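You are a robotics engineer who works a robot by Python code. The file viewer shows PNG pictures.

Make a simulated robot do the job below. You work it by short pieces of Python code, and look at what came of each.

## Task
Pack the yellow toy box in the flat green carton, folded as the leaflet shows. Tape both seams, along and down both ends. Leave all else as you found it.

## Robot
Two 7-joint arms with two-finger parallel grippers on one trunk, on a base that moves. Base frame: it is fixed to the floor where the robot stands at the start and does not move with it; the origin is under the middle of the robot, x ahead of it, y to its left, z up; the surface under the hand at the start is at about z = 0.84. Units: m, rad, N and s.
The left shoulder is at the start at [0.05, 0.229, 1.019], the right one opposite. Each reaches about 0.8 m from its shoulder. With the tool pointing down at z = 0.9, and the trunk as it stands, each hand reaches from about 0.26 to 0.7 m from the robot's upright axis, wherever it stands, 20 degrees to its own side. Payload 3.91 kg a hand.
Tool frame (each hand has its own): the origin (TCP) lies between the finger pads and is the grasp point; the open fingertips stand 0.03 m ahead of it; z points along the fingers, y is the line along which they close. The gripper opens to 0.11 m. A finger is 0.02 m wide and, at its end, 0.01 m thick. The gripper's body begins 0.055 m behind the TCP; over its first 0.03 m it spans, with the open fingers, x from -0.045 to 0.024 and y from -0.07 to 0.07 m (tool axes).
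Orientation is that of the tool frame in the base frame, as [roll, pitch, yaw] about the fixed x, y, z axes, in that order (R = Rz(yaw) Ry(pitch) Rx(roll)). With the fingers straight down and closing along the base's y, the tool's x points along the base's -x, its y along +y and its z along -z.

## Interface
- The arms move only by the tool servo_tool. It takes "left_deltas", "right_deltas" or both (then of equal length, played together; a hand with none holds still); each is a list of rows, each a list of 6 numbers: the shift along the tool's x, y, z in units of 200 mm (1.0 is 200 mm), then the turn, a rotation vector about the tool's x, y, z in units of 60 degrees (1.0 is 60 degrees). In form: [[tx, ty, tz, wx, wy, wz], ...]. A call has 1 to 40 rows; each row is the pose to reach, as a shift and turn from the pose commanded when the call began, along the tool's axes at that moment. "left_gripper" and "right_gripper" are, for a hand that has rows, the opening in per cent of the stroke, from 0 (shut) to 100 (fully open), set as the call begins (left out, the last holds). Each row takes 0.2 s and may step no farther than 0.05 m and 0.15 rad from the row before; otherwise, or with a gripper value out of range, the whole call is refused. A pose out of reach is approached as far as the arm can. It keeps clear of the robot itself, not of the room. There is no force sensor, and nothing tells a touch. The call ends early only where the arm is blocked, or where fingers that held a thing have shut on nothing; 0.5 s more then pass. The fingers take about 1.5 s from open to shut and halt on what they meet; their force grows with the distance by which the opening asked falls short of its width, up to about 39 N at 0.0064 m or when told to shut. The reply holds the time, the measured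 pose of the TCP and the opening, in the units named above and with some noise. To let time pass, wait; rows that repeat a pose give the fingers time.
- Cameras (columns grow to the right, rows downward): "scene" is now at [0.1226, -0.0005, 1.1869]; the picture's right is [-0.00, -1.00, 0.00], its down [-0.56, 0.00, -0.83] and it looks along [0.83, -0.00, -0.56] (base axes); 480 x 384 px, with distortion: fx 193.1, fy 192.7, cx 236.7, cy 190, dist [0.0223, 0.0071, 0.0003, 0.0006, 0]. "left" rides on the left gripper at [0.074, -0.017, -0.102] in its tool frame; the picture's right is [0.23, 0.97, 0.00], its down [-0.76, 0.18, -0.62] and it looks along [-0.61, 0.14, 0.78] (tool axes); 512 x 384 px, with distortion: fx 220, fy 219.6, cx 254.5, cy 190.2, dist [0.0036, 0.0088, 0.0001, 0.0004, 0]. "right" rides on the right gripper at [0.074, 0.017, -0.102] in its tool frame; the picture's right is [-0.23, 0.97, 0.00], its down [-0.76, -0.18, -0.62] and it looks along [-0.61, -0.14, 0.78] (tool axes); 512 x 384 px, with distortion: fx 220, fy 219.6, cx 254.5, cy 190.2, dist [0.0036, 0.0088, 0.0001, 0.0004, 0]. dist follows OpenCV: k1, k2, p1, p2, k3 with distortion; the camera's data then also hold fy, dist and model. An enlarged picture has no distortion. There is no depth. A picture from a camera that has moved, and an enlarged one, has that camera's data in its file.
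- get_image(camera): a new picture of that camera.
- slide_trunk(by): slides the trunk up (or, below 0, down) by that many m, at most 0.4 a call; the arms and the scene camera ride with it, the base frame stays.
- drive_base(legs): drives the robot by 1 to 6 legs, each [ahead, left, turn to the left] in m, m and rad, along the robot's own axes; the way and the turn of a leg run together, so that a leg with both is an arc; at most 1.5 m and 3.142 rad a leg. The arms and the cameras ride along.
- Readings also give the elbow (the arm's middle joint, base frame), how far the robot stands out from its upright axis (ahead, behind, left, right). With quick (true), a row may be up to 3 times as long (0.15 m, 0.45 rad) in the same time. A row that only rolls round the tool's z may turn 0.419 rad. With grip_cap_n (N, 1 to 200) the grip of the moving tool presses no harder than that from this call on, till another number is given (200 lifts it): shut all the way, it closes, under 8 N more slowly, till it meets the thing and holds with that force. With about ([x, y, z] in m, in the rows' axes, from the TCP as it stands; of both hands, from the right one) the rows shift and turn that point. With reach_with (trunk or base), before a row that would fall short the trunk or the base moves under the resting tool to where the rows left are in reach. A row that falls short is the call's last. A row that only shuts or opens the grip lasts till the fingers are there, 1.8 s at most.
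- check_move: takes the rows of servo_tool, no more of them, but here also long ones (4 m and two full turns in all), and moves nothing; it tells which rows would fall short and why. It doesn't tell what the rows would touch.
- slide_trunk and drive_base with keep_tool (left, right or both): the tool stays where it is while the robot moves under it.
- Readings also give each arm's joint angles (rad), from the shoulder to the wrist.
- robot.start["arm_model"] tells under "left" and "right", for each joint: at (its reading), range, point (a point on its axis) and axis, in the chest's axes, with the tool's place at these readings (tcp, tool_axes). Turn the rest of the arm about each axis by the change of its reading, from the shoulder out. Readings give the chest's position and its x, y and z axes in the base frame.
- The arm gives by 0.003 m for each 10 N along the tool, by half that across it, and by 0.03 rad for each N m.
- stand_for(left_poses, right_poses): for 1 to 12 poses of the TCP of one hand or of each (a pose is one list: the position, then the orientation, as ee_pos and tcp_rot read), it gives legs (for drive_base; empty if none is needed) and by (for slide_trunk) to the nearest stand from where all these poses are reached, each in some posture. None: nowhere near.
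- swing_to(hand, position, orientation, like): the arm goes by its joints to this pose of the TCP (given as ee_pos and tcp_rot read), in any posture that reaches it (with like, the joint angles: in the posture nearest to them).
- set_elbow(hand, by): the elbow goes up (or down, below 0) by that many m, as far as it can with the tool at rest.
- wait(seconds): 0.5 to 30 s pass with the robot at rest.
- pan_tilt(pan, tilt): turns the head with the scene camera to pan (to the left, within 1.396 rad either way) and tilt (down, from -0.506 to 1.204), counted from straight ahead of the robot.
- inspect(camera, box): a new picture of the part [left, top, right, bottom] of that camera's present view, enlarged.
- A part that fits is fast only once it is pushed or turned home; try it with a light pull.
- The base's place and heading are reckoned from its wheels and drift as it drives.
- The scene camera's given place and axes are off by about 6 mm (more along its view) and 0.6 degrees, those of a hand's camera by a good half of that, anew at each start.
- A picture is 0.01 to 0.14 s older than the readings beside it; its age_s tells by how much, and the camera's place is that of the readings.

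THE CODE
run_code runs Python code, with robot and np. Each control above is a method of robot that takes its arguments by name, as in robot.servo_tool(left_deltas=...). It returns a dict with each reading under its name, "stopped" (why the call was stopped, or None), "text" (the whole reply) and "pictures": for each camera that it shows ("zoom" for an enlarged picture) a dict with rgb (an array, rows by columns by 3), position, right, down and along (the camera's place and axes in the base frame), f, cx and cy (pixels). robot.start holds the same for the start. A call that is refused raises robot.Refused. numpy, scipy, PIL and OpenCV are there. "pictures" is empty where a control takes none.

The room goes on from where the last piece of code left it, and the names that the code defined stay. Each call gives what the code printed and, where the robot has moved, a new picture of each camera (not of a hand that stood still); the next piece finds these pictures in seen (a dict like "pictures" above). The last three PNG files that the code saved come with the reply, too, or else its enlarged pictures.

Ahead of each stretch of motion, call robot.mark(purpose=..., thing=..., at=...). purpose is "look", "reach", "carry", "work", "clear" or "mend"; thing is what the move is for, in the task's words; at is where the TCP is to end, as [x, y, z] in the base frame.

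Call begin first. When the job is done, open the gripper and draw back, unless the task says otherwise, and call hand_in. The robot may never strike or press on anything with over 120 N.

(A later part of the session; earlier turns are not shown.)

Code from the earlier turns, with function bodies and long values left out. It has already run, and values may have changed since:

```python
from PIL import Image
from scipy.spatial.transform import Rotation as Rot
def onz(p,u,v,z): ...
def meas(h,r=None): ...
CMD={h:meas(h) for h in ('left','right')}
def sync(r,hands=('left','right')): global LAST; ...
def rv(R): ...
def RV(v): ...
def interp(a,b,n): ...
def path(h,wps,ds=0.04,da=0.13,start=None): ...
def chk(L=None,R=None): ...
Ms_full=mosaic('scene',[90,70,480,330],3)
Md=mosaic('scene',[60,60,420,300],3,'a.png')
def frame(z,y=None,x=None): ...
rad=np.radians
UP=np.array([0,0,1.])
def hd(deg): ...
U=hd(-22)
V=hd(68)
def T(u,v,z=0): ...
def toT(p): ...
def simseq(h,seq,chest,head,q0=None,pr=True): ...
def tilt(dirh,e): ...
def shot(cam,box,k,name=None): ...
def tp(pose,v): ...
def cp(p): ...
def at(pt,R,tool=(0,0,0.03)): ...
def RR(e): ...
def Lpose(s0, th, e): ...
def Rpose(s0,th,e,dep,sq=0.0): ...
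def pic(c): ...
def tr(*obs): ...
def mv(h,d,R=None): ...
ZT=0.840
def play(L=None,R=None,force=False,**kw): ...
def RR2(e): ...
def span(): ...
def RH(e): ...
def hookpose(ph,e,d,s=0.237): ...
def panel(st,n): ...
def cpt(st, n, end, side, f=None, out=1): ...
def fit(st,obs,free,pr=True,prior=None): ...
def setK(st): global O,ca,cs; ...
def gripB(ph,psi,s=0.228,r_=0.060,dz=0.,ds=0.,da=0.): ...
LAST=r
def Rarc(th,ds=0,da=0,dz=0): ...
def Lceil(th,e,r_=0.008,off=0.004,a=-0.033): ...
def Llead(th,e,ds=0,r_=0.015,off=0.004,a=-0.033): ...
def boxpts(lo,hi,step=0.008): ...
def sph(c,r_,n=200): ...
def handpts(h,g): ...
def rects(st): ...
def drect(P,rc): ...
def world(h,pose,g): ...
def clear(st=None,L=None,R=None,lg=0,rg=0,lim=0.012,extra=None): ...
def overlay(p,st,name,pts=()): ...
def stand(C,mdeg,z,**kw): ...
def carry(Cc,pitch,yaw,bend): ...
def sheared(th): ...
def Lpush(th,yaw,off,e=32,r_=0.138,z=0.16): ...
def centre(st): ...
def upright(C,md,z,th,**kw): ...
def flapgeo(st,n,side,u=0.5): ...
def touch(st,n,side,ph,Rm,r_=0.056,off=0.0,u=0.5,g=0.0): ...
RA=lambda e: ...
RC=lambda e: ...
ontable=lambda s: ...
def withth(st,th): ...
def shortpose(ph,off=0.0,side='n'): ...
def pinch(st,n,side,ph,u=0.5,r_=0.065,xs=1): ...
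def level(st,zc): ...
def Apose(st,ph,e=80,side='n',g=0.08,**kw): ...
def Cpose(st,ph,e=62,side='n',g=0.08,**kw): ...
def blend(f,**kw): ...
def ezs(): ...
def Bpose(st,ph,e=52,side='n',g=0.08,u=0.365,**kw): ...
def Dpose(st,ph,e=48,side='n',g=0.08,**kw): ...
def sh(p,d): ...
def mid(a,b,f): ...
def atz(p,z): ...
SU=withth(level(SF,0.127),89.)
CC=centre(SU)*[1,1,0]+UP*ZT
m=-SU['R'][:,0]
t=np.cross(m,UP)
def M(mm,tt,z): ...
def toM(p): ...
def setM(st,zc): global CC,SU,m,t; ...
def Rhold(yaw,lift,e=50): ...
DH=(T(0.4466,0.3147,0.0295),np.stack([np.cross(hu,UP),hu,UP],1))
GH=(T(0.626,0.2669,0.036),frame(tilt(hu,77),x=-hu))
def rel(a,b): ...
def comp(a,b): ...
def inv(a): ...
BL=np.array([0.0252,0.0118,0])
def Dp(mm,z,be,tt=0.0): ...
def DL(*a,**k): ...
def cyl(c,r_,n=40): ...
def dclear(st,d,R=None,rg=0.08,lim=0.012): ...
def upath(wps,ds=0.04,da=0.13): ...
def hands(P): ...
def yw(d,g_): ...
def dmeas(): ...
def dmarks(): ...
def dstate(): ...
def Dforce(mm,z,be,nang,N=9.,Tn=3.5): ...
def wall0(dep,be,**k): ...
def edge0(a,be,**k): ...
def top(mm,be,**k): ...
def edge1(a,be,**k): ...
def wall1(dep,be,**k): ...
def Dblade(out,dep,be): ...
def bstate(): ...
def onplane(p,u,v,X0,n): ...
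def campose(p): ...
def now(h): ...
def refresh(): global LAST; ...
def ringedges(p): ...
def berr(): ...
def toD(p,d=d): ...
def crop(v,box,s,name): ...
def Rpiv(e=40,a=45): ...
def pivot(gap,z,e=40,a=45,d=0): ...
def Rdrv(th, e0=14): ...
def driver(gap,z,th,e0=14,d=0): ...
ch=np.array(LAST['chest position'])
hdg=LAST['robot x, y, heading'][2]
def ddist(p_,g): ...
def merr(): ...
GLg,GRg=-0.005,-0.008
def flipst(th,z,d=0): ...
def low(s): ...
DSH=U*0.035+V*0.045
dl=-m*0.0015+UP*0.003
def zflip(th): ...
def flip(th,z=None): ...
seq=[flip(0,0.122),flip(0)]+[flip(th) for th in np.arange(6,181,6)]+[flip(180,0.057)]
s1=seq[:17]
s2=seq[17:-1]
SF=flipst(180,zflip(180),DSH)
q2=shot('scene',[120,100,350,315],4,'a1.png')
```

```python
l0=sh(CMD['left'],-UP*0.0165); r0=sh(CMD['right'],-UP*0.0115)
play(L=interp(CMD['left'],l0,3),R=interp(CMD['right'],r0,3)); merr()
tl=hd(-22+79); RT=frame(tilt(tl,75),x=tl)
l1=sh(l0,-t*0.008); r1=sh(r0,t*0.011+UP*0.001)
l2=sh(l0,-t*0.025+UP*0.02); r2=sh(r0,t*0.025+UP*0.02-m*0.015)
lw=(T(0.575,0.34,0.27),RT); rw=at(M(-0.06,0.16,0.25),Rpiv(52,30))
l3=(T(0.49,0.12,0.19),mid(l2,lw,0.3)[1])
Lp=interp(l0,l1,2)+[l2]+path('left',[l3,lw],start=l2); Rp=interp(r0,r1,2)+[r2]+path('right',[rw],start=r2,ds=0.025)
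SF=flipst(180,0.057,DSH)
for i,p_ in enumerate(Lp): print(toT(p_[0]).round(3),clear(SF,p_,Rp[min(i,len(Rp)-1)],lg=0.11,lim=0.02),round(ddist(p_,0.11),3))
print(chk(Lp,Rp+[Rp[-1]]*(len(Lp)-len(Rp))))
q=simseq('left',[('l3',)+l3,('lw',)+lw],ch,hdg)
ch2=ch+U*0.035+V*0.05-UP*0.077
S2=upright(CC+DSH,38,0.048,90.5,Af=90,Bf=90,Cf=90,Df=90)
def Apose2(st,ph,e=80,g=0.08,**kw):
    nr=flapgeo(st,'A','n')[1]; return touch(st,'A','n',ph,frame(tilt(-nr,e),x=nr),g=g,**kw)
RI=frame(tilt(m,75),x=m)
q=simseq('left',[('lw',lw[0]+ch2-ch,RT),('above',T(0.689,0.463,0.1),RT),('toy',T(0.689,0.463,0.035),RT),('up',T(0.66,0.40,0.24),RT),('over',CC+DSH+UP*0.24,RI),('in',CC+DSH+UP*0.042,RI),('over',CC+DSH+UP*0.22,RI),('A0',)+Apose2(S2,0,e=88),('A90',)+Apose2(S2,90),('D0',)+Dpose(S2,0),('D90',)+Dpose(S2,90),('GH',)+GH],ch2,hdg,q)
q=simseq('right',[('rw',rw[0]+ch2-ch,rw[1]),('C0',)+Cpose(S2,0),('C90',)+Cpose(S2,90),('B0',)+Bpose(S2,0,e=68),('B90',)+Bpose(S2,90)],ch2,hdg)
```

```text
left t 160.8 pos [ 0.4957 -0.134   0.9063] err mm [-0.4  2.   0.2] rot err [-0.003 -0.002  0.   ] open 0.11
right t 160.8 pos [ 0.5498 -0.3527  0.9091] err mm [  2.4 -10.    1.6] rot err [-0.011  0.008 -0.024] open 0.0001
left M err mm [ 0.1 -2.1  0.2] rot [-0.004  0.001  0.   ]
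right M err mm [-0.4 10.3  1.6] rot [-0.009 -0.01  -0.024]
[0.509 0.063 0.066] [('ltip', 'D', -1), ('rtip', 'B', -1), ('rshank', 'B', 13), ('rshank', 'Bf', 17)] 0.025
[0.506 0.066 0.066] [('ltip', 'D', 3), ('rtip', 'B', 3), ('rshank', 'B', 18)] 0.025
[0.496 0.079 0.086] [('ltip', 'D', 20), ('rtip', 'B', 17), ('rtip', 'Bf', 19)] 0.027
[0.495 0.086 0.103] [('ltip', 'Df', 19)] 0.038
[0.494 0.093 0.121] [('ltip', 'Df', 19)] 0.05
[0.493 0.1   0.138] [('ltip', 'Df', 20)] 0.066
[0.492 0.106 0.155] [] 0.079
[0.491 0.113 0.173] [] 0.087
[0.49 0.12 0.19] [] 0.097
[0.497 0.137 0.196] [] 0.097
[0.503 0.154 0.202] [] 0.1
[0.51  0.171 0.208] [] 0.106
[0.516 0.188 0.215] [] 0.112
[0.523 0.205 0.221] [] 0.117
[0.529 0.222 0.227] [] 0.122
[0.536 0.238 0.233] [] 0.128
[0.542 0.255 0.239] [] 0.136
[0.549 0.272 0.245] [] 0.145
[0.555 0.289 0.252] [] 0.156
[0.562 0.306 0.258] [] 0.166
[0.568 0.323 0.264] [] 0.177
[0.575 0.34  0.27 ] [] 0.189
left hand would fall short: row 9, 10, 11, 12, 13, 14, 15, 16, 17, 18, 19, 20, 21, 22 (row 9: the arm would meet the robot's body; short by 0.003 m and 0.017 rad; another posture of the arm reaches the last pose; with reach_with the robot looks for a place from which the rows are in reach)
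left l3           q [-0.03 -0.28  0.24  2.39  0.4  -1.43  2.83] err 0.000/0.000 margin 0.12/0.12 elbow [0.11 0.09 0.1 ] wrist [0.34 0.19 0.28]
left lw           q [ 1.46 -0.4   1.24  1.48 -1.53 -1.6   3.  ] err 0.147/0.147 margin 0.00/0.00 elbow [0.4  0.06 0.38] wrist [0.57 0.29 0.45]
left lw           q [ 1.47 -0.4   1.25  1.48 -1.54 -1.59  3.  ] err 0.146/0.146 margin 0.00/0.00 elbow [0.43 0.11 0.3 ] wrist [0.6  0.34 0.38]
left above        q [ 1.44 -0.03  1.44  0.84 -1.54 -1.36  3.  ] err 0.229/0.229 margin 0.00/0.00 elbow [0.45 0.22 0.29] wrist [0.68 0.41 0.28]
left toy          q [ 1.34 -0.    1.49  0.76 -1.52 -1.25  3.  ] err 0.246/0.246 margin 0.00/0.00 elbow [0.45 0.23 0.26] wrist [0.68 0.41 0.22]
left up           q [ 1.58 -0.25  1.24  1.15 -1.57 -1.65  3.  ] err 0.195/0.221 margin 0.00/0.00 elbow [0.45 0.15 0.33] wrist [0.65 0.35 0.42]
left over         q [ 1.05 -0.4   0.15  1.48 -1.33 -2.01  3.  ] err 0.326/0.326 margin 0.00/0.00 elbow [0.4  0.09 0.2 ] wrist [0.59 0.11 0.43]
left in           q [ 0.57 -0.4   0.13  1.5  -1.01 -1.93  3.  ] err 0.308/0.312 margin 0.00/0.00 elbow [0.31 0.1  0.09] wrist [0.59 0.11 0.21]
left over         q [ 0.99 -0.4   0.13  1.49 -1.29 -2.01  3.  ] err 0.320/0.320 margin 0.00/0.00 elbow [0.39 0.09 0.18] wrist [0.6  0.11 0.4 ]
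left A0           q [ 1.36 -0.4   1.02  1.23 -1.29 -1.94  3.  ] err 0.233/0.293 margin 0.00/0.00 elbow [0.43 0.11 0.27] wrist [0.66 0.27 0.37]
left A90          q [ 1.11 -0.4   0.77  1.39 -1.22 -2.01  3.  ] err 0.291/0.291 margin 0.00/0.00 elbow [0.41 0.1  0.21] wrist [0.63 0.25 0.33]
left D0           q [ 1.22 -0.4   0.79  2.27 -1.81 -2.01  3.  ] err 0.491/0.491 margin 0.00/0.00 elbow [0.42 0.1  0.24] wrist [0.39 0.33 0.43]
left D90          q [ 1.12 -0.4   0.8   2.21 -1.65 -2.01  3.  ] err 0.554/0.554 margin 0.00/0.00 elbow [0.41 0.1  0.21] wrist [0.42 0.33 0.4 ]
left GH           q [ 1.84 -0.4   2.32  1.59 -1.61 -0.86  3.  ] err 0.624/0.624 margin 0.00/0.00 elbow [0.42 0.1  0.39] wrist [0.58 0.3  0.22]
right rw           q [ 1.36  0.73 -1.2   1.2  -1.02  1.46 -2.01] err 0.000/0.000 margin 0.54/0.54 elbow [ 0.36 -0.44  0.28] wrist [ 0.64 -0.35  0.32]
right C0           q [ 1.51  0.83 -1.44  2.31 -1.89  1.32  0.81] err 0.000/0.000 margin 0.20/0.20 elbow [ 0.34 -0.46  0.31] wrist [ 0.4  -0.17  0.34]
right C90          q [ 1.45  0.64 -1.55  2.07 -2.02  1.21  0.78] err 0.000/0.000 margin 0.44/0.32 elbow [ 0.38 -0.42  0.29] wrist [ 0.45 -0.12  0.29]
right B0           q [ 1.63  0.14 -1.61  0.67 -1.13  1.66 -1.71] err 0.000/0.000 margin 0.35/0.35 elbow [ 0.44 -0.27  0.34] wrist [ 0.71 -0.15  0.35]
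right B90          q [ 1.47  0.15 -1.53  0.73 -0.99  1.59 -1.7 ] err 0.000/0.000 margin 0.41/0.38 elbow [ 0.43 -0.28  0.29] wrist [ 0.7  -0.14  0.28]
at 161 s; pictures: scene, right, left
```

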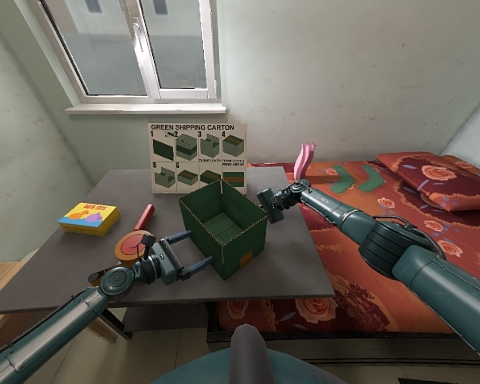

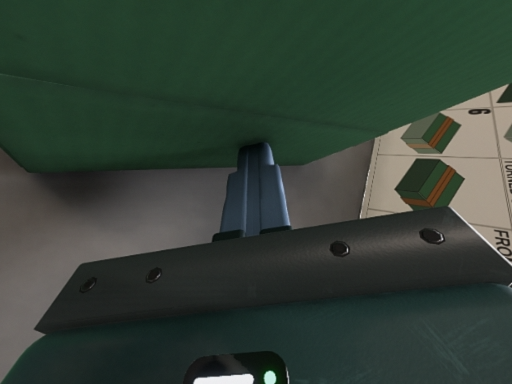

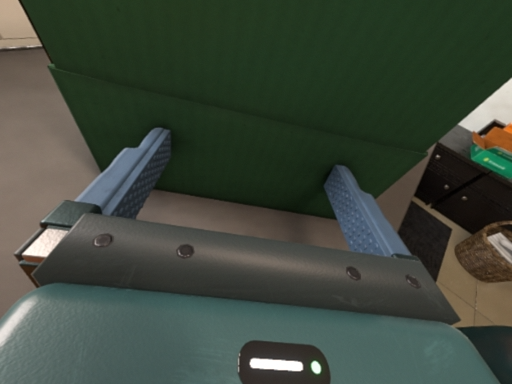

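```python
def hx(g_): return hd(-22+g_)
def swingR(R0,R1,extra,f):
    # swing the tool axis the short way, and roll about it by the remainder plus extra turns
    ax=np.cross(R0[:,2],R1[:,2]); an=np.arctan2(np.linalg.norm(ax),R0[:,2]@R1[:,2]); ax=ax/np.linalg.norm(ax)
    ro=rv((RV(ax*an)@R0).T@R1)[2]+2*np.pi*extra
    return RV(ax*an*f)@R0@RV(np.array([0,0,ro*f])),ro
print(swingR(l2[1],RT,0,1)[1],swingR(l2[1],RT,1,1)[1])
n=29; P0,P1,P2=l2[0],T(0.49,0.12,0.23),lw[0]
mvL=[((1-f)**2*P0+2*f*(1-f)*P1+f*f*P2,swingR(l2[1],RT,1,f)[0]) for f in np.arange(1,n+1)/n]
print(np.linalg.norm(rv(mvL[3][1].T@mvL[4][1])))
Lp=interp(l0,l1,2)+[l2]+mvL
for i,p_ in enumerate(Lp[:16]): print(toT(p_[0]).round(3),clear(SF,p_,Rp[min(i,len(Rp)-1)],lg=0.11,lim=0.02),round(ddist(p_,0.11),3))
print(chk(Lp,Rp+[Rp[-1]]*(len(Lp)-len(Rp))))
q=simseq('left',[(str(i),)+Lp[i] for i in (2,8,14,20,26,31)],ch,hdg)
q=simseq('left',[('lw',lw[0]+ch2-ch,RT),('above',T(0.689,0.463,0.1),RT),('toy',T(0.689,0.463,0.035),RT),('up',T(0.66,0.40,0.24),RT),('over',CC+DSH+UP*0.24,RI),('in',CC+DSH+UP*0.042,RI),('over',CC+DSH+UP*0.22,RI),('A0',)+Apose2(S2,0,e=88),('A90',)+Apose2(S2,90),('D0',)+Dpose(S2,0),('D90',)+Dpose(S2,90),('GH',)+GH],ch2,hdg,q)
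```

```text
-2.1238886190470647 4.159296688132521
0.1524791707642928
[0.509 0.063 0.066] [('ltip', 'D', -1), ('rtip', 'B', -1), ('rshank', 'B', 13), ('rshank', 'Bf', 17)] 0.025
[0.506 0.066 0.066] [('ltip', 'D', 3), ('rtip', 'B', 3), ('rshank', 'B', 18)] 0.025
[0.496 0.079 0.086] [('ltip', 'D', 20), ('rtip', 'B', 17), ('rtip', 'Bf', 19)] 0.027
[0.495 0.082 0.096] [] 0.037
[0.495 0.086 0.105] [] 0.054
[0.495 0.09  0.115] [('ltip', 'Df', 20)] 0.072
[0.496 0.094 0.124] [('ltip', 'Df', 19)] 0.086
[0.496 0.099 0.133] [('ltip', 'Df', 18)] 0.094
[0.497 0.104 0.141] [('ltip', 'Df', 17)] 0.098
[0.498 0.11  0.149] [('ltip', 'Df', 20)] 0.097
[0.499 0.115 0.158] [] 0.096
[0.501 0.122 0.165] [] 0.087
[0.503 0.129 0.173] [] 0.077
[0.504 0.136 0.18 ] [] 0.072
[0.506 0.144 0.187] [] 0.074
[0.509 0.152 0.194] [] 0.08
left hand would fall short: row 25, 26, 27, 28, 29, 30, 31, 32 (row 25: joint 5, 7 at its end (1 is at the shoulder); short by 0.005 m and 1.868 rad; another posture of the arm reaches the last pose; with reach_with the robot looks for a place from which the rows are in reach)
left 2            q [-0.    0.79 -0.49  1.89  1.78 -0.34  1.99] err 0.000/0.000 margin 0.62/0.62 elbow [0.13 0.38 0.18] wrist [0.38 0.23 0.13]
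left 8            q [ 0.02  0.75 -0.24  2.14  1.05 -0.86  1.94] err 0.000/0.000 margin 0.38/0.38 elbow [0.14 0.38 0.17] wrist [0.39 0.22 0.24]
left 14           q [ 0.47  1.06 -0.54  2.17  1.12 -1.09  1.43] err 0.000/0.000 margin 0.34/0.34 elbow [0.2  0.43 0.27] wrist [0.41 0.23 0.33]
left 20           q [ 1.05  1.16 -0.96  2.04  1.31 -1.35  0.59] err 0.000/0.000 margin 0.48/0.38 elbow [0.24 0.44 0.34] wrist [0.45 0.24 0.4 ]
left 26           q [ 1.51  1.12 -1.37  1.78  1.41 -1.59 -0.39] err 0.000/0.000 margin 0.42/0.42 elbow [0.27 0.43 0.4 ] wrist [0.51 0.26 0.44]
left 31           q [ 1.73  1.02 -1.63  1.48  1.39 -1.73 -1.3 ] err 0.000/0.000 margin 0.28/0.28 elbow [0.29 0.42 0.43] wrist [0.57 0.29 0.45]
left lw           q [ 1.73  1.02 -1.63  1.48  1.39 -1.72 -1.3 ] err 0.000/0.000 margin 0.28/0.28 elbow [0.33 0.47 0.35] wrist [0.6  0.34 0.38]
left above        q [ 1.42  0.79 -1.4   0.84  1.19 -1.52 -1.68] err 0.000/0.000 margin 0.49/0.35 elbow [0.38 0.42 0.29] wrist [0.68 0.41 0.28]
left toy          q [ 1.26  0.73 -1.27  0.76  1.09 -1.42 -1.7 ] err 0.000/0.000 margin 0.58/0.53 elbow [0.38 0.41 0.26] wrist [0.68 0.41 0.22]
left up           q [ 1.8   0.84 -1.63  1.14  1.4  -1.76 -1.47] err 0.000/0.000 margin 0.24/0.24 elbow [0.36 0.43 0.37] wrist [0.65 0.35 0.42]
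left over         q [ 1.9   0.11 -1.69  1.39  1.67 -1.65 -1.2 ] err 0.000/0.000 margin 0.36/0.25 elbow [0.44 0.23 0.42] wrist [ 0.54 -0.06  0.42]
left in           q [ 1.43  0.11 -1.7   1.39  1.21 -1.52 -1.13] err 0.000/0.000 margin 0.49/0.41 elbow [0.45 0.23 0.28] wrist [ 0.54 -0.06  0.23]
left over         q [ 1.86  0.12 -1.69  1.41  1.62 -1.63 -1.18] err 0.000/0.000 margin 0.38/0.38 elbow [0.44 0.23 0.41] wrist [ 0.54 -0.06  0.4 ]
left A0           q [ 1.62  0.18 -1.52  0.91  1.61 -1.66 -1.7 ] err 0.000/0.000 margin 0.35/0.35 elbow [0.45 0.25 0.34] wrist [0.68 0.05 0.37]
left A90          q [ 1.5   0.21 -1.49  1.08  1.65 -1.6  -1.56] err 0.000/0.000 margin 0.41/0.38 elbow [0.45 0.25 0.3 ] wrist [0.65 0.03 0.31]
left D0           q [ 1.15  0.88 -1.14  2.27  1.11 -1.15  0.47] err 0.000/0.000 margin 0.25/0.25 elbow [0.35 0.44 0.24] wrist [0.43 0.16 0.31]
left D90          q [ 1.07  0.66 -1.2   2.05  0.95 -1.11  0.44] err 0.000/0.000 margin 0.47/0.35 elbow [0.38 0.39 0.21] wrist [0.47 0.11 0.27]
left GH           q [ 1.09  0.89 -1.22  1.59  1.15 -1.36  0.62] err 0.000/0.000 margin 0.65/0.49 elbow [0.34 0.44 0.23] wrist [0.58 0.27 0.22]
at 161 s; pictures: scene
```

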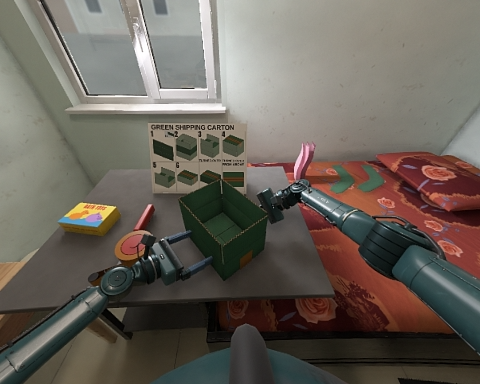

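```python
def rows(h,P):
    p0,R0=CMD[h]; out=[]; wp=np.zeros(3)
    for p_,R_ in P:
        w=rv(R0.T@R_); nw=np.linalg.norm(w)
        if nw>1e-6:
            w2=w-2*np.pi*w/nw
            if np.linalg.norm(w2-wp)<np.linalg.norm(w-wp): w=w2
        wp=w; out.append([float(x) for x in np.r_[R0.T@(p_-p0)/0.2,w/rad(60)]])
    return out
n=32
mvL=[((1-f)**2*P0+2*f*(1-f)*P1+f*f*P2,swingR(l2[1],RT,1,f)[0]) for f in np.arange(1,n+1)/n]
Lp=interp(l0,l1,2)+[l2]+mvL
rr=np.array(rows('left',Lp)); print(np.linalg.norm(np.diff(rr[:,3:],axis=0),axis=1).max()*rad(60))
print(chk(Lp,Rp+[Rp[-1]]*(len(Lp)-len(Rp))))
```

```text
0.24766356693524771
every row is in reach
at 161 s; pictures: scene
```

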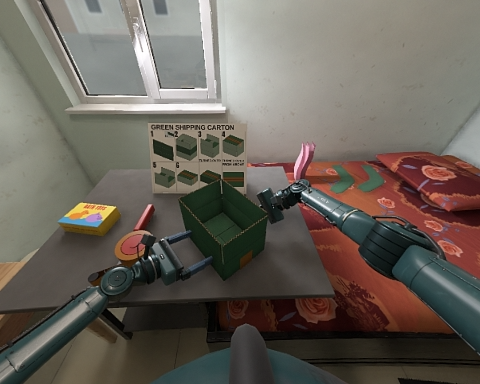

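```python
robot.mark(purpose='clear',thing='green carton',at=list(map(float,lw[0])))
try:
    play(L=Lp,R=Rp)
except robot.Refused as e:
    print('refused',e)
    Rq=Rp+[Rp[-1]]*(len(Lp)-len(Rp))
    play(L=Lp[:18],R=Rq[:18]); robot.mark(purpose='reach',thing='yellow toy box',at=list(map(float,T(0.689,0.463,0.035)))); play(L=Lp[18:])
q2=shot('scene',[20,130,350,315],3,'a2.png')
TL1=pic('left'); TR1=pic('right'); TS1=q2
print(LAST['left_joint angles'],LAST['stands out'],LAST['chest position'])
```

```text
left t 168.8 pos [0.6632 0.0994 1.1086] err mm [ 2.7 -0.4 -1.4] rot err [-0.003  0.005 -0.002] open 0.11
right t 168.8 pos [ 0.4568 -0.462   1.1111] err mm [ 0.6 -0.7  0.6] rot err [-0.004  0.007 -0.012] open 0.0001
[1.356, 0.972, -1.096, 1.471, 1.154, -1.915, -1.365] [0.615, 0.295, 0.543, 0.491] [0.0253, -0.0736, 1.2437]
at 169 s; pictures: scene, right, left, a2.png
```

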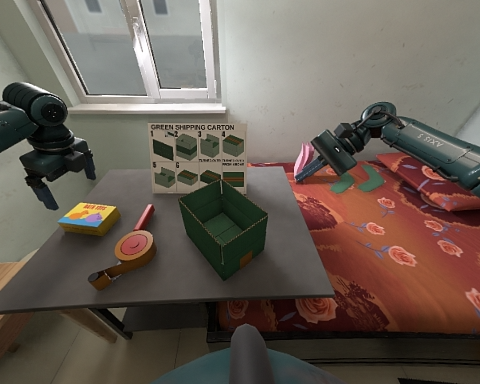

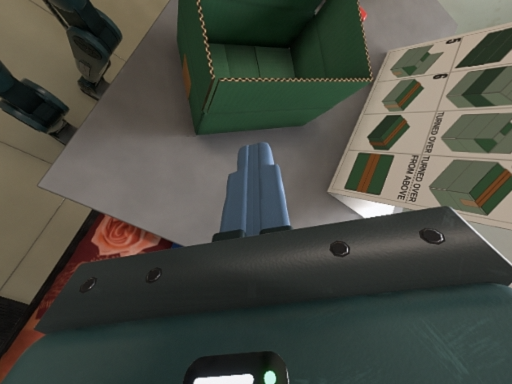

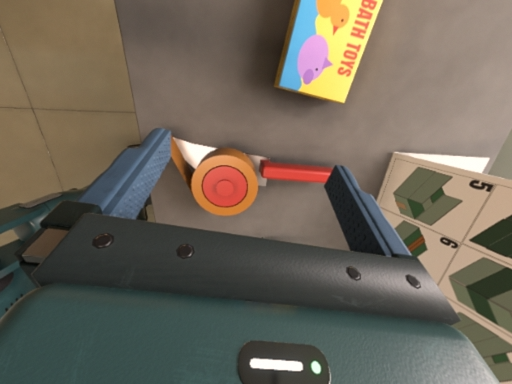

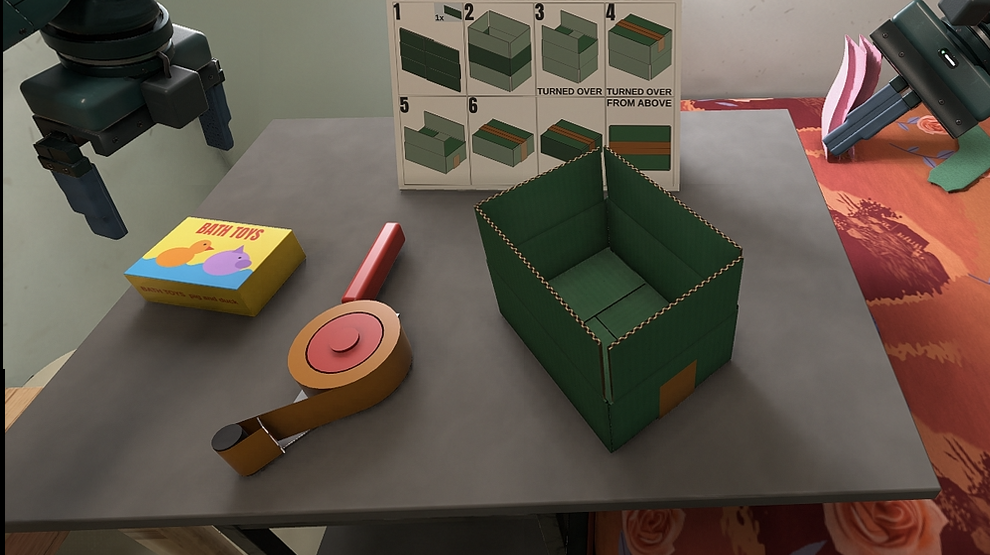

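```python
robot.mark(purpose='reach',thing='yellow toy box',at=list(map(float,T(0.689,0.463,0.035))))
ERR={h:rel(meas(h),CMD[h]) for h in ('left','right')}
r=robot.slide_trunk(by=-0.078); print(r['stopped']); sync(r)
r=robot.drive_base(legs=[[0.0334,0.052,0.0]]); print(r['text'][:900]); sync(r)
q2=shot('scene',[20,110,350,315],3,'a2.png')
TL2=shot('left',[200,0,480,200],3,'a1.png'); TR2=pic('right'); TS2=q2
```

```text
None
time: 171.8
left_ee_pos: [0.7149, 0.1339, 1.0308]
left_tcp_rot: [-3.139, -0.256, 0.994]
left_opening: 0.11
left_joint angles: [1.375, 0.974, -1.124, 1.468, 1.168, -1.906, -1.361]
left_elbow: [0.4876, 0.2997, 1.138]
right_ee_pos: [0.5081, -0.4278, 1.0326]
right_tcp_rot: [2.521, -0.562, 2.2]
right_opening: 0.0001
right_joint angles: [1.374, 0.738, -1.223, 1.206, -1.014, 1.452, -1.995]
right_elbow: [0.169, -0.5433, 1.1254]
trunk travel left (down, up): [-0.386, 0.117]
robot x, y, heading: [0.0774, -0.0393, -0.417]
stands out: [0.616, 0.295, 0.543, 0.491]
chest position: [0.0763, -0.0383, 1.1656]
chest axes: [[0.915, -0.4035, -0.0002], [0.4035, 0.915, -0.0003], [0.0003, 0.0002, 1.0]]
head pan, tilt: [-0.002, 0.681]
at 172 s; pictures: scene, right, left, a2.png, a1.png
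```

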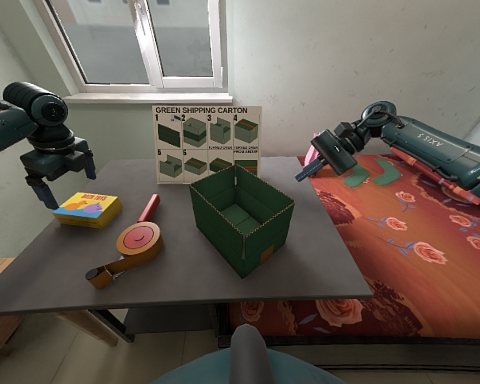

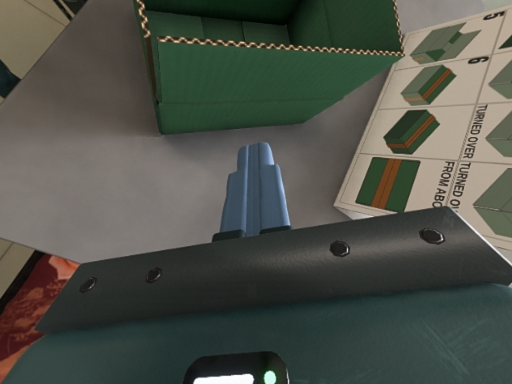

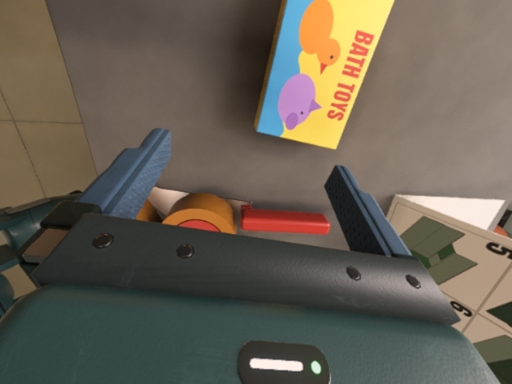

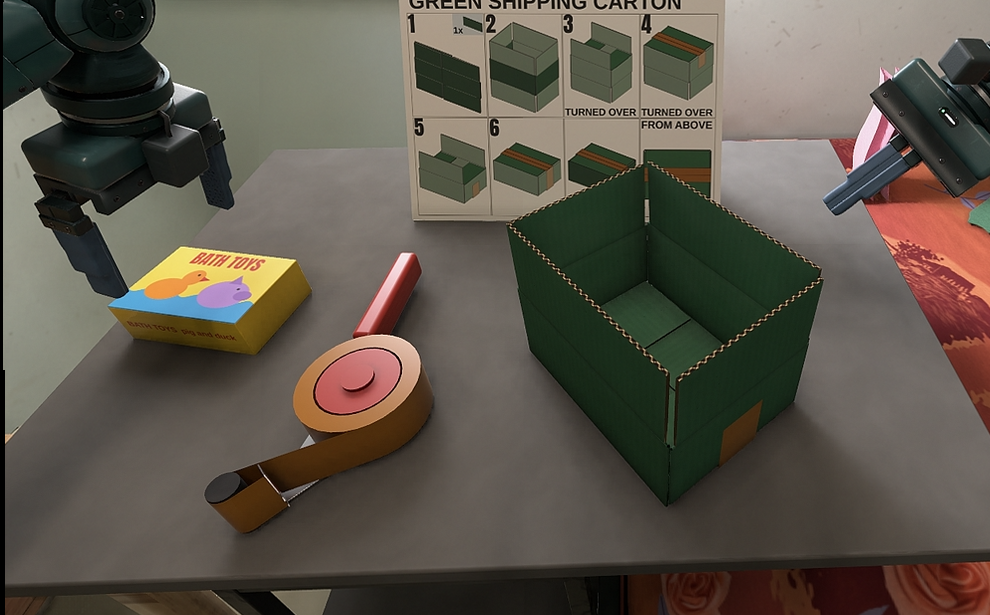

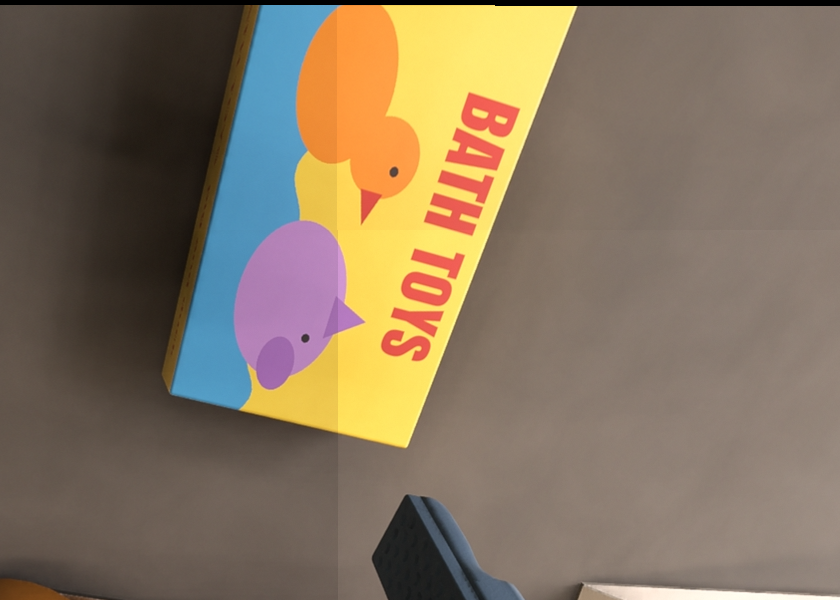

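```python
for h in ('left','right'): CMD[h]=comp(meas(h),ERR[h])
Pn,e1=tr((TL2,171,394),(TS2,236,323)); Pr,e2=tr((TL2,407,447),(TS2,296,260)); print(toT(Pn),e1,toT(Pr),e2,np.linalg.norm(Pn-Pr))
Pb,e3=tr((TL2,163,374),(TS2,256,353)); print('bottom',toT(Pb),e3)
zt=(Pn[2]+Pr[2])/2
for nm,p_,uv in [('near',TL2,(171,394)),('right',TL2,(407,447)),('near edge',TL2,(261,6)),('far edge',TL2,(577,7)),('left',TS2,(109,305)),('far',TS2,(182,247)),('near',TS2,(236,323)),('right',TS2,(296,260))]:
    print(nm,toT(onz(cp(p_),*uv,zt)).round(4))
ZC=0.0477
obs=[(TS2,668,372,('D',0,'n',1,.5)),(TS2,508,226,('D',1,'n',1,.5)),(TS2,822,279,('C',0,'n',1,.5)),(TS2,679,382,('C',1,'n',1,.5)),(TS2,650,164,('B',0,'n',1,.5)),(TS2,820,268,('B',1,'n',1,.5)),
     (TS2,512,223,('A',0,'n',1,.5)),(TS2,644,166,('A',1,'n',1,.5)),(TS2,666,505,('D',0,'f',None,1)),(TS2,530,349,('D',1,'f',None,1)),(TS2,795,401,('B',1,'f',None,1)),
     (TR2,158,38,('B',1,'n',1,.5)),(TR2,402,55,('B',0,'n',1,.5)),(TR2,162,134,('B',1,'f',None,1)),(TR2,304,122,('B',0,'f',None,1))]
S3=fit(S2,obs,['th','An','Bn','Cn','Dn'],prior=ontable)
print(toT(centre(S3)),np.degrees(np.arctan2(-S3['R'][1,0],-S3['R'][0,0]))+22)
overlay(TS2,S3,'a2.png',[tp(DH,x) for x in ([0,0,.0265],BL+[0,0,.025],BL-[0,0,.025],[0.06,0.105,0.028])]); overlay(TR2,S3,'a3.png')
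```

```text
[0.6254 0.4017 0.0484] 0.6 [0.7218 0.3826 0.0487] 0.3 0.09823555006156405
bottom [0.6253 0.4021 0.0013] 1.1
near [0.6249 0.4021 0.0486]
right [0.7215 0.3828 0.0486]
near edge [0.6492 0.5211 0.0486]
far edge [0.7506 0.5253 0.0486]
left [0.657  0.5481 0.0486]
far [0.7514 0.5274 0.0486]
near [0.6259 0.4012 0.0486]
right [0.7224 0.3828 0.0486]
res [1.  1.8 1.  1.7 1.4 1.6 0.8 0.5 1.4 2.2 2.4 0.7 2.7 0.7 5.4]
{'th': np.float64(89.7057), 'An': np.float64(1.2006), 'Bn': np.float64(1.1312), 'Cn': np.float64(-1.7038), 'Dn': np.float64(0.8206)} p [ 0.6148 -0.1341  0.8865] rpy [ -90.0004   -0.2857 -164.2764]
[ 0.582  -0.0241  0.0471] 37.723618130028825
at 172 s; pictures: a2.png, a3.png
```

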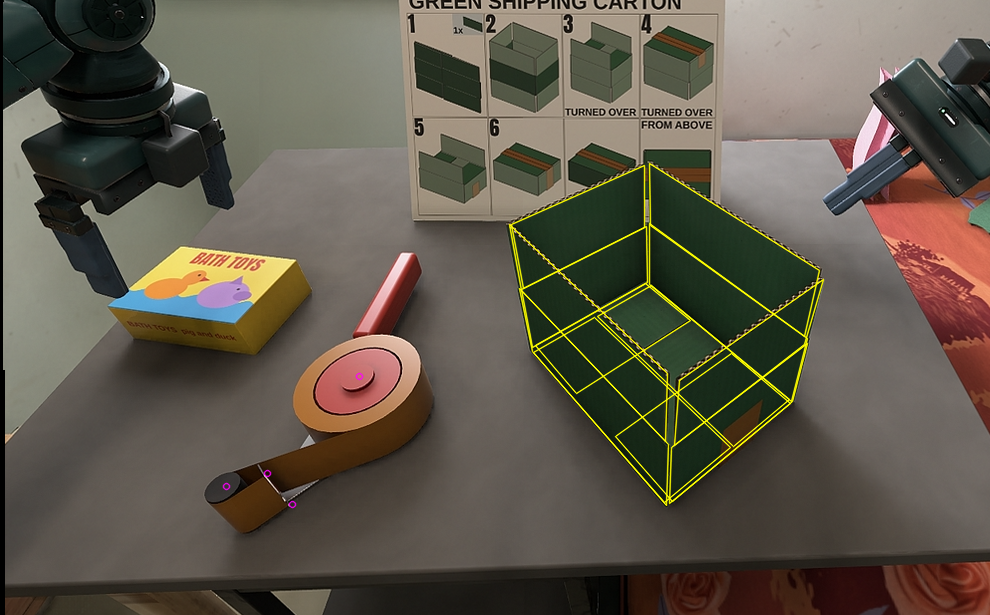

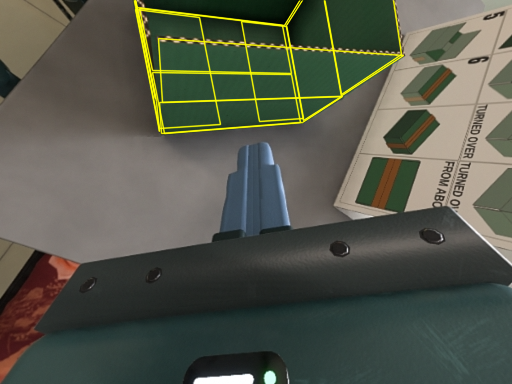

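```python
setM(S3,0.0475); SU['th']=90.0; TOP=0.097
tl=hx(78.5); RT=frame(tilt(tl,75),x=tl)
TOYC=T(0.6885,0.4652,0.024)
GT=(TOYC+UP*0.014-tl*0.003,RT); LB=np.array([-0.002,0.0003,0.0015])
pg=sh(GT,-RT[:,2]*0.058)
play(L=path('left',[sh(pg,LB-RT[:,2]*0.025),sh(pg,LB)]))
e=meas('left')[0]-pg[0]; print('err along y',e@RT[:,1],LAST['left_joint angles'],LAST['chest position'])
ts=np.cross(tl,UP)
def toypts(c=TOYC,l=tl,s=ts): return [c+l*0.0745*i+s*0.0491*j+UP*0.024*k for i in np.linspace(-1,1,9) for j in (-1,1) for k in (1,)]
p=pic('left'); overlay(p,None,'a1.png',toypts())
```

```text
left t 173.1 pos [0.8037 0.1578 0.9345] err mm [ 3.  -0.9 -1. ] rot err [-0.005  0.005  0.002] open 0.11
err along y 0.0011661828725792712 [1.302, 0.778, -1.176, 0.911, 1.042, -1.593, -1.658] [0.0763, -0.0383, 1.1656]
at 173 s; pictures: scene, left, a1.png
```

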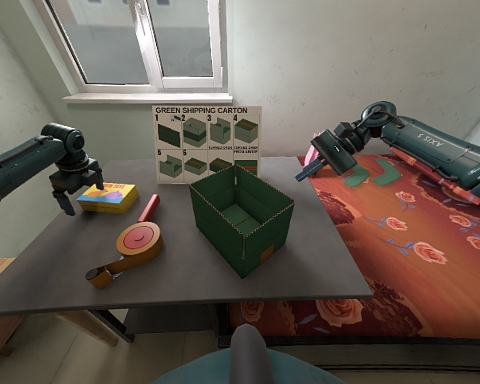

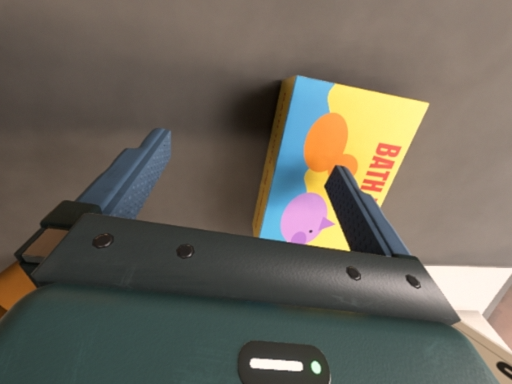

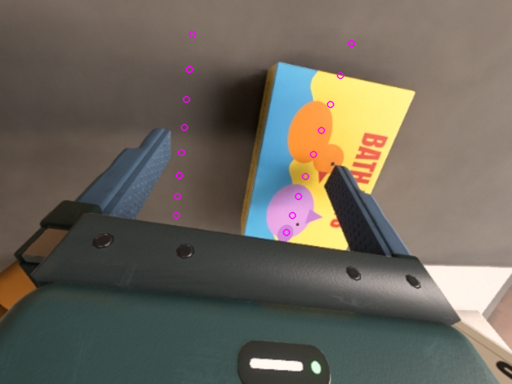

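```python
print(LAST['text'][:1200])
p=pic('left'); print(p.get('age_s'),toT(np.array(p['position']))); overlay(p,None,'a1.png',toypts())
q2=shot('scene',[20,110,350,315],3); overlay(q2,SU,'a2.png',toypts()+[tp(meas('left'),[0,s*0.055,0.03]) for s in (1,-1)])
print(toT(meas('left')[0]),toT(pg[0]),toT(GT[0]),RT)
```

```text
time: 173.1
left_ee_pos: [0.8037, 0.1578, 0.9345]
left_tcp_rot: [-3.14, -0.255, 0.988]
left_opening: 0.11
left_joint angles: [1.302, 0.778, -1.176, 0.911, 1.042, -1.593, -1.658]
left_elbow: [0.505, 0.2431, 1.1129]
right_ee_pos: [0.5082, -0.4278, 1.0326]
right_tcp_rot: [2.518, -0.562, 2.202]
right_opening: 0.0001
right_joint angles: [1.374, 0.738, -1.223, 1.206, -1.014, 1.452, -1.995]
right_elbow: [0.1673, -0.5392, 1.1247]
left joints allow a turn about the tool's z of: [1.396, -4.887]
trunk travel left (down, up): [-0.386, 0.117]
robot x, y, heading: [0.0777, -0.0391, -0.417]
stands out: [0.657, 0.295, 0.543, 0.491]
chest position: [0.0763, -0.0383, 1.1656]
chest axes: [[0.915, -0.4035, 0.0], [0.4035, 0.915, 0.0], [0.0, 0.0, 1.0]]
head pan, tilt: [-0.002, 0.681]
0.018 [0.6801 0.4958 0.2122]
[0.6861 0.4474 0.0945] [0.6849 0.4476 0.094 ] [0.6879 0.4623 0.038 ] [[ 0.5331  0.8339  0.1429]
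 [ 0.8055 -0.5519  0.2158]
 [ 0.2588 -0.     -0.9659]]
at 173 s; pictures: a1.png, a2.png
```

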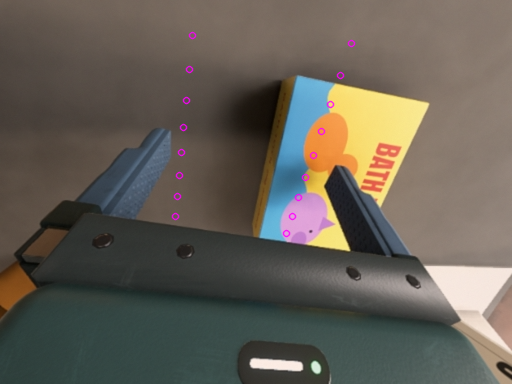

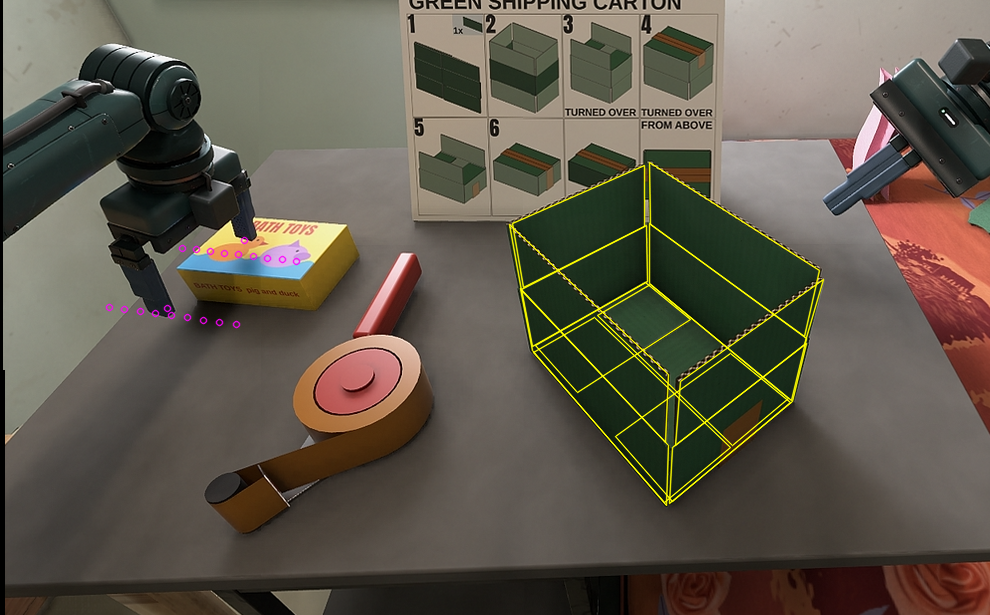

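```python
TL3=shot('left',[220,50,460,270],4,'a1.png'); TS3=q2
for nm,p_,uv in [('left',p,(297,75)),('far',p,(429,103)),('left',TS3,(178,267)),('near',TS3,(297,279)),('right',TS3,(346,225))]:
    print(nm,toT(onz(cp(p_),*uv,zt)).round(4))
```

```text
left [0.7185 0.5097 0.0486]
far [0.8158 0.4937 0.0486]
left [0.7159 0.5117 0.0486]
near [0.6904 0.3682 0.0486]
right [0.7873 0.3502 0.0486]
at 173 s; pictures: a1.png
```

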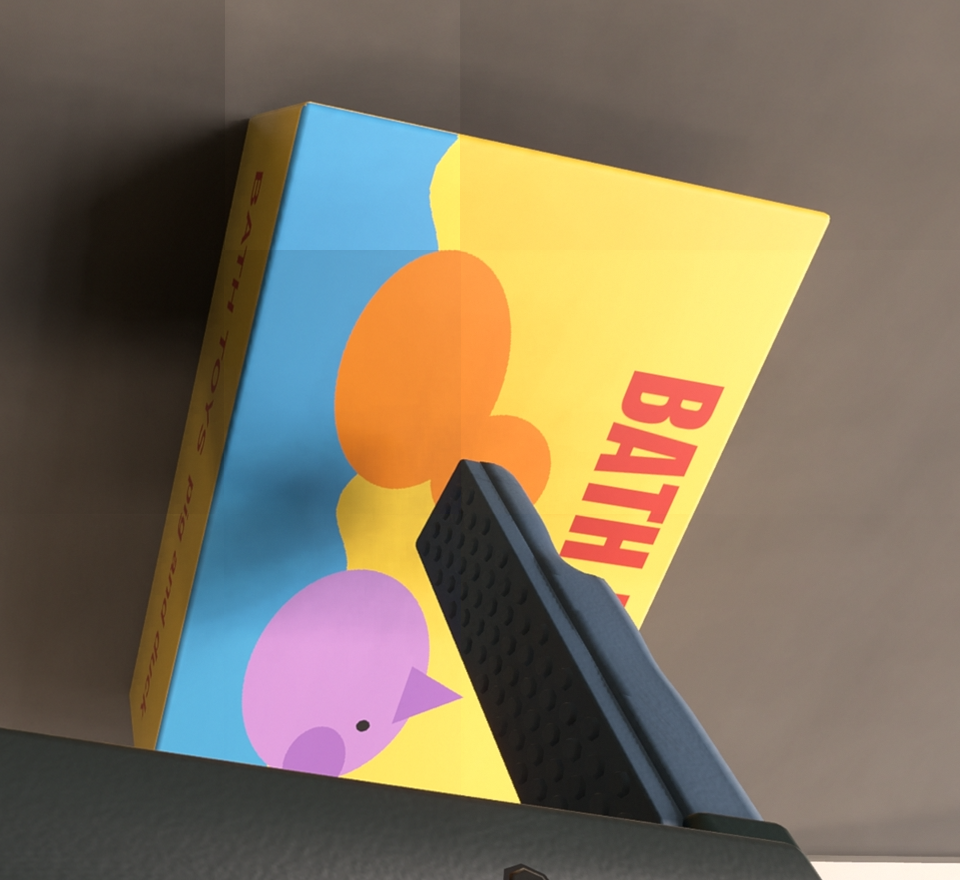

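```python
a_=onz(cp(TL3),306,102,zt); b_=onz(cp(TL3),830,216,zt); c_=onz(cp(TL3),156,750,zt); d_=onz(cp(TL3),640,628,zt)
print([toT(x).round(4) for x in (a_,b_,c_,d_)], np.linalg.norm(a_-b_))
tl=(a_-c_)/np.linalg.norm(a_-c_)+(b_-d_)/np.linalg.norm(b_-d_); tl/=np.linalg.norm(tl); ts=np.cross(tl,UP); print(np.degrees(np.arctan2(tl[1],tl[0]))+22)
TOYC=(a_+b_)/2-tl*0.0735-UP*0.0243; RT=frame(tilt(tl,75),x=tl); GT=(TOYC+UP*0.014-tl*0.003,RT); pg=sh(GT,-RT[:,2]*0.058); print(toT(TOYC))
print(chk(path('left',[pg,GT])))
ps=lambda p_: list(map(float,np.r_[p_[0],Rot.from_matrix(p_[1]).as_euler('xyz')]))
print(robot.stand_for(left_poses=[ps(pg),ps(GT)])['text'])
UN=shot('scene',[40,270,400,384],3,'a2.png')
```

```text
[array([0.7183, 0.5094, 0.0486]), array([0.8159, 0.4934, 0.0486]), array([0.6971, 0.3783, 0.0486]), array([0.803 , 0.4087, 0.0486])] 0.09891169526149876
81.08393114069165
[0.7557 0.4288 0.0243]
left hand would fall short: row 2, 3, 4 (row 2: the arm is stretched; short by 0.016 m and 0.017 rad; no clear posture reaches the last pose from here; it does with the base 0.1 m ahead and 0.0 to the left; it does with the tool turned by [0.14, -0.506, -0.087] rad about the base axes; with reach_with the robot looks for a place from which the rows are in reach)
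legs: [[0.075, 0.3, 0.0], [0.0, 0.0, -0.262]]
by: 0.0
Traceback (most recent call last):
  File "code110", line 8, in <module>
    UN=shot('scene',[40,270,400,384],3,'a2.png')
  File "code12", line 3, in shot
    q=mosaic(cam,box,k,name); q['cam']=cam; q['L']=meas('left'); q['R']=meas('right'); q['lo']=LAST['left_opening']; q['ro']=LAST['right_opening']; return q
  File "code4", line 22, in mosaic
    p=zoom(cam,[x,y,x+w,y+h])
  File "code4", line 4, in zoom
    r=robot.inspect(camera=cam, box=[int(b) for b in box]); p=r['pictures']['zoom']
Refused: 394 is not a number from 0 to 384
at 173 s; pictures: scene
```

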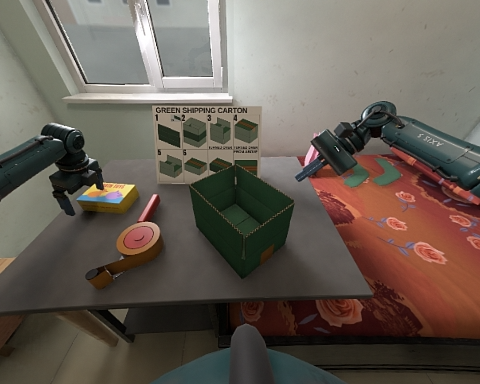

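```python
UN=shot('scene',[40,250,400,384],3,'a2.png'); Image.fromarray(Ms_full['rgb']).save('a1.png'); Image.fromarray(Md['rgb']).save('a3.png')
```

```text
at 173 s; pictures: a2.png, a1.png, a3.png
```

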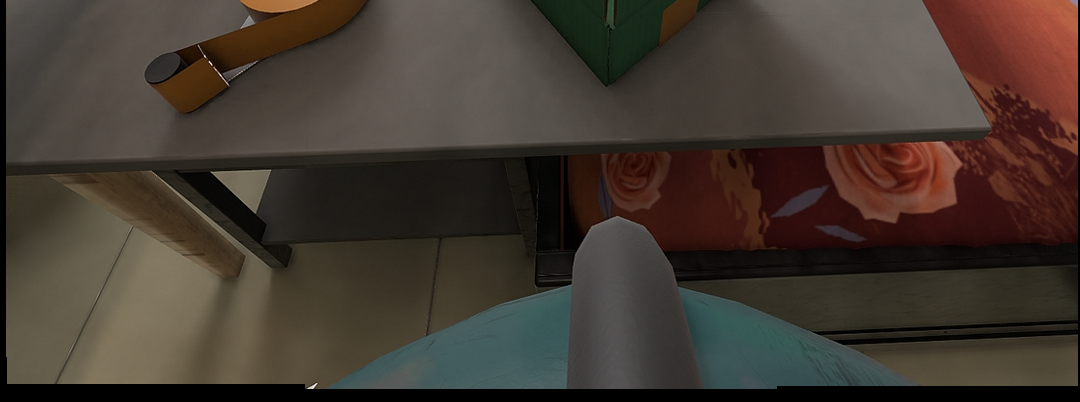

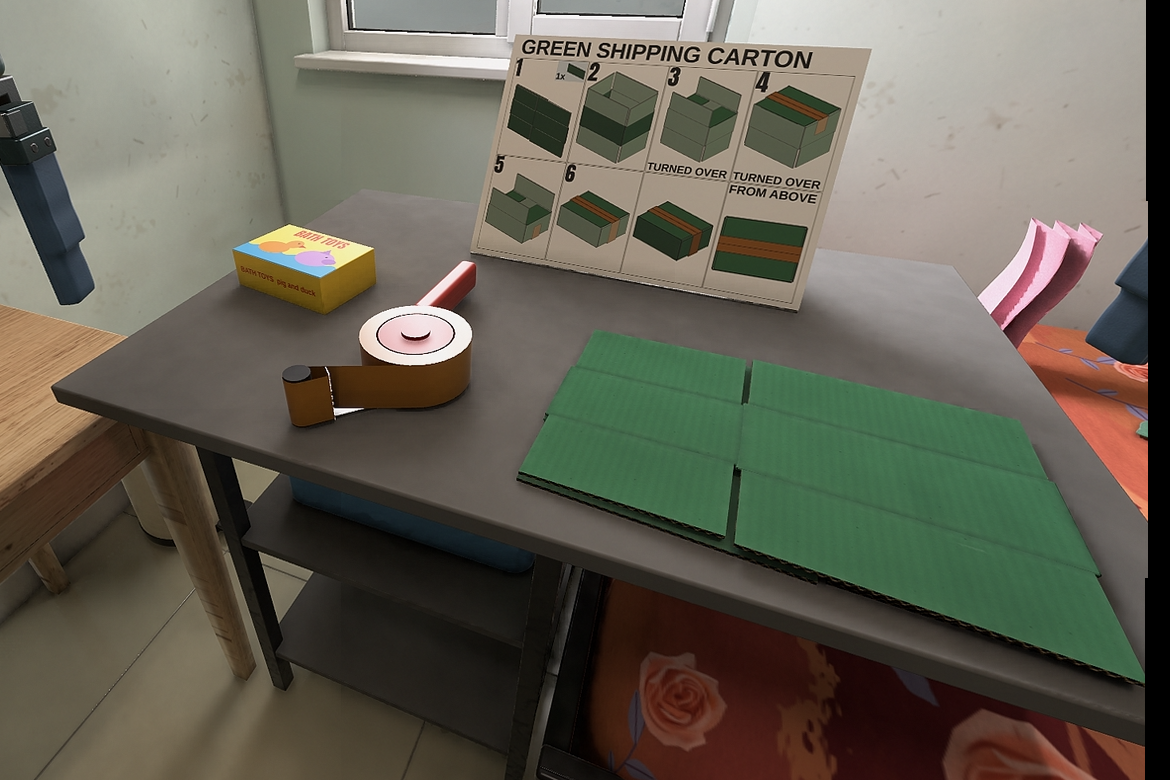

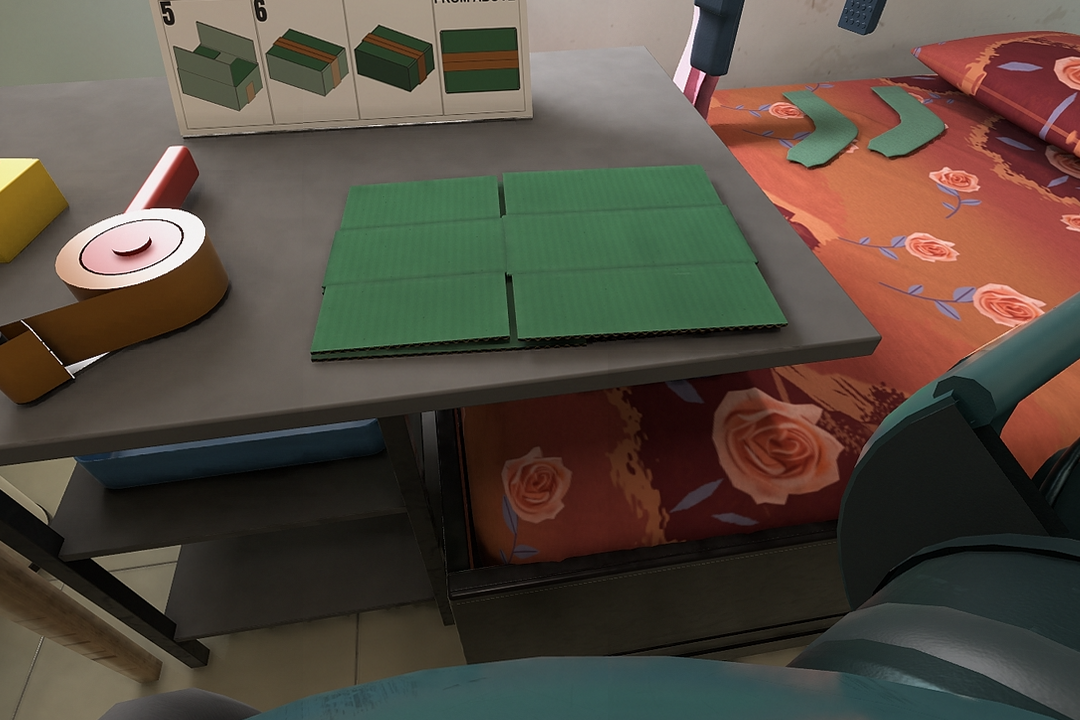

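```python
X,e=tr((UN,536,284),(Md,448,598)); print('bed corner',toT(X),e)
X,e=tr((UN,285,267),(Md,206,666)); print('leg foot',toT(X),e)
# knee in the right camera's picture, on the plane of the right leg
for uv in [(66,108),(75,128),(50,95)]: print(toT(onplane(TR1,*uv,T(0,-0.05-0.11,0),V)))
for uv in [(122,38),(109,83)]: print(toT(onplane(TR1,*uv,T(0,-0.05+0.11,0),V)))
Image.fromarray(TR1['rgb'][:200,:200]).resize((800,800),Image.LANCZOS).save('a1.png')
```

```text
bed corner [ 0.3909  0.0538 -0.356 ] 1.0
leg foot [ 0.5438  0.5612 -0.8583] 0.7
[ 0.1951 -0.16   -0.3705]
[ 0.0965 -0.16   -0.7041]
[ 0.1846 -0.16   -0.3066]
[ 0.2536  0.06   -0.2663]
[ 0.1282  0.06   -0.6431]
at 173 s; pictures: a1.png
```

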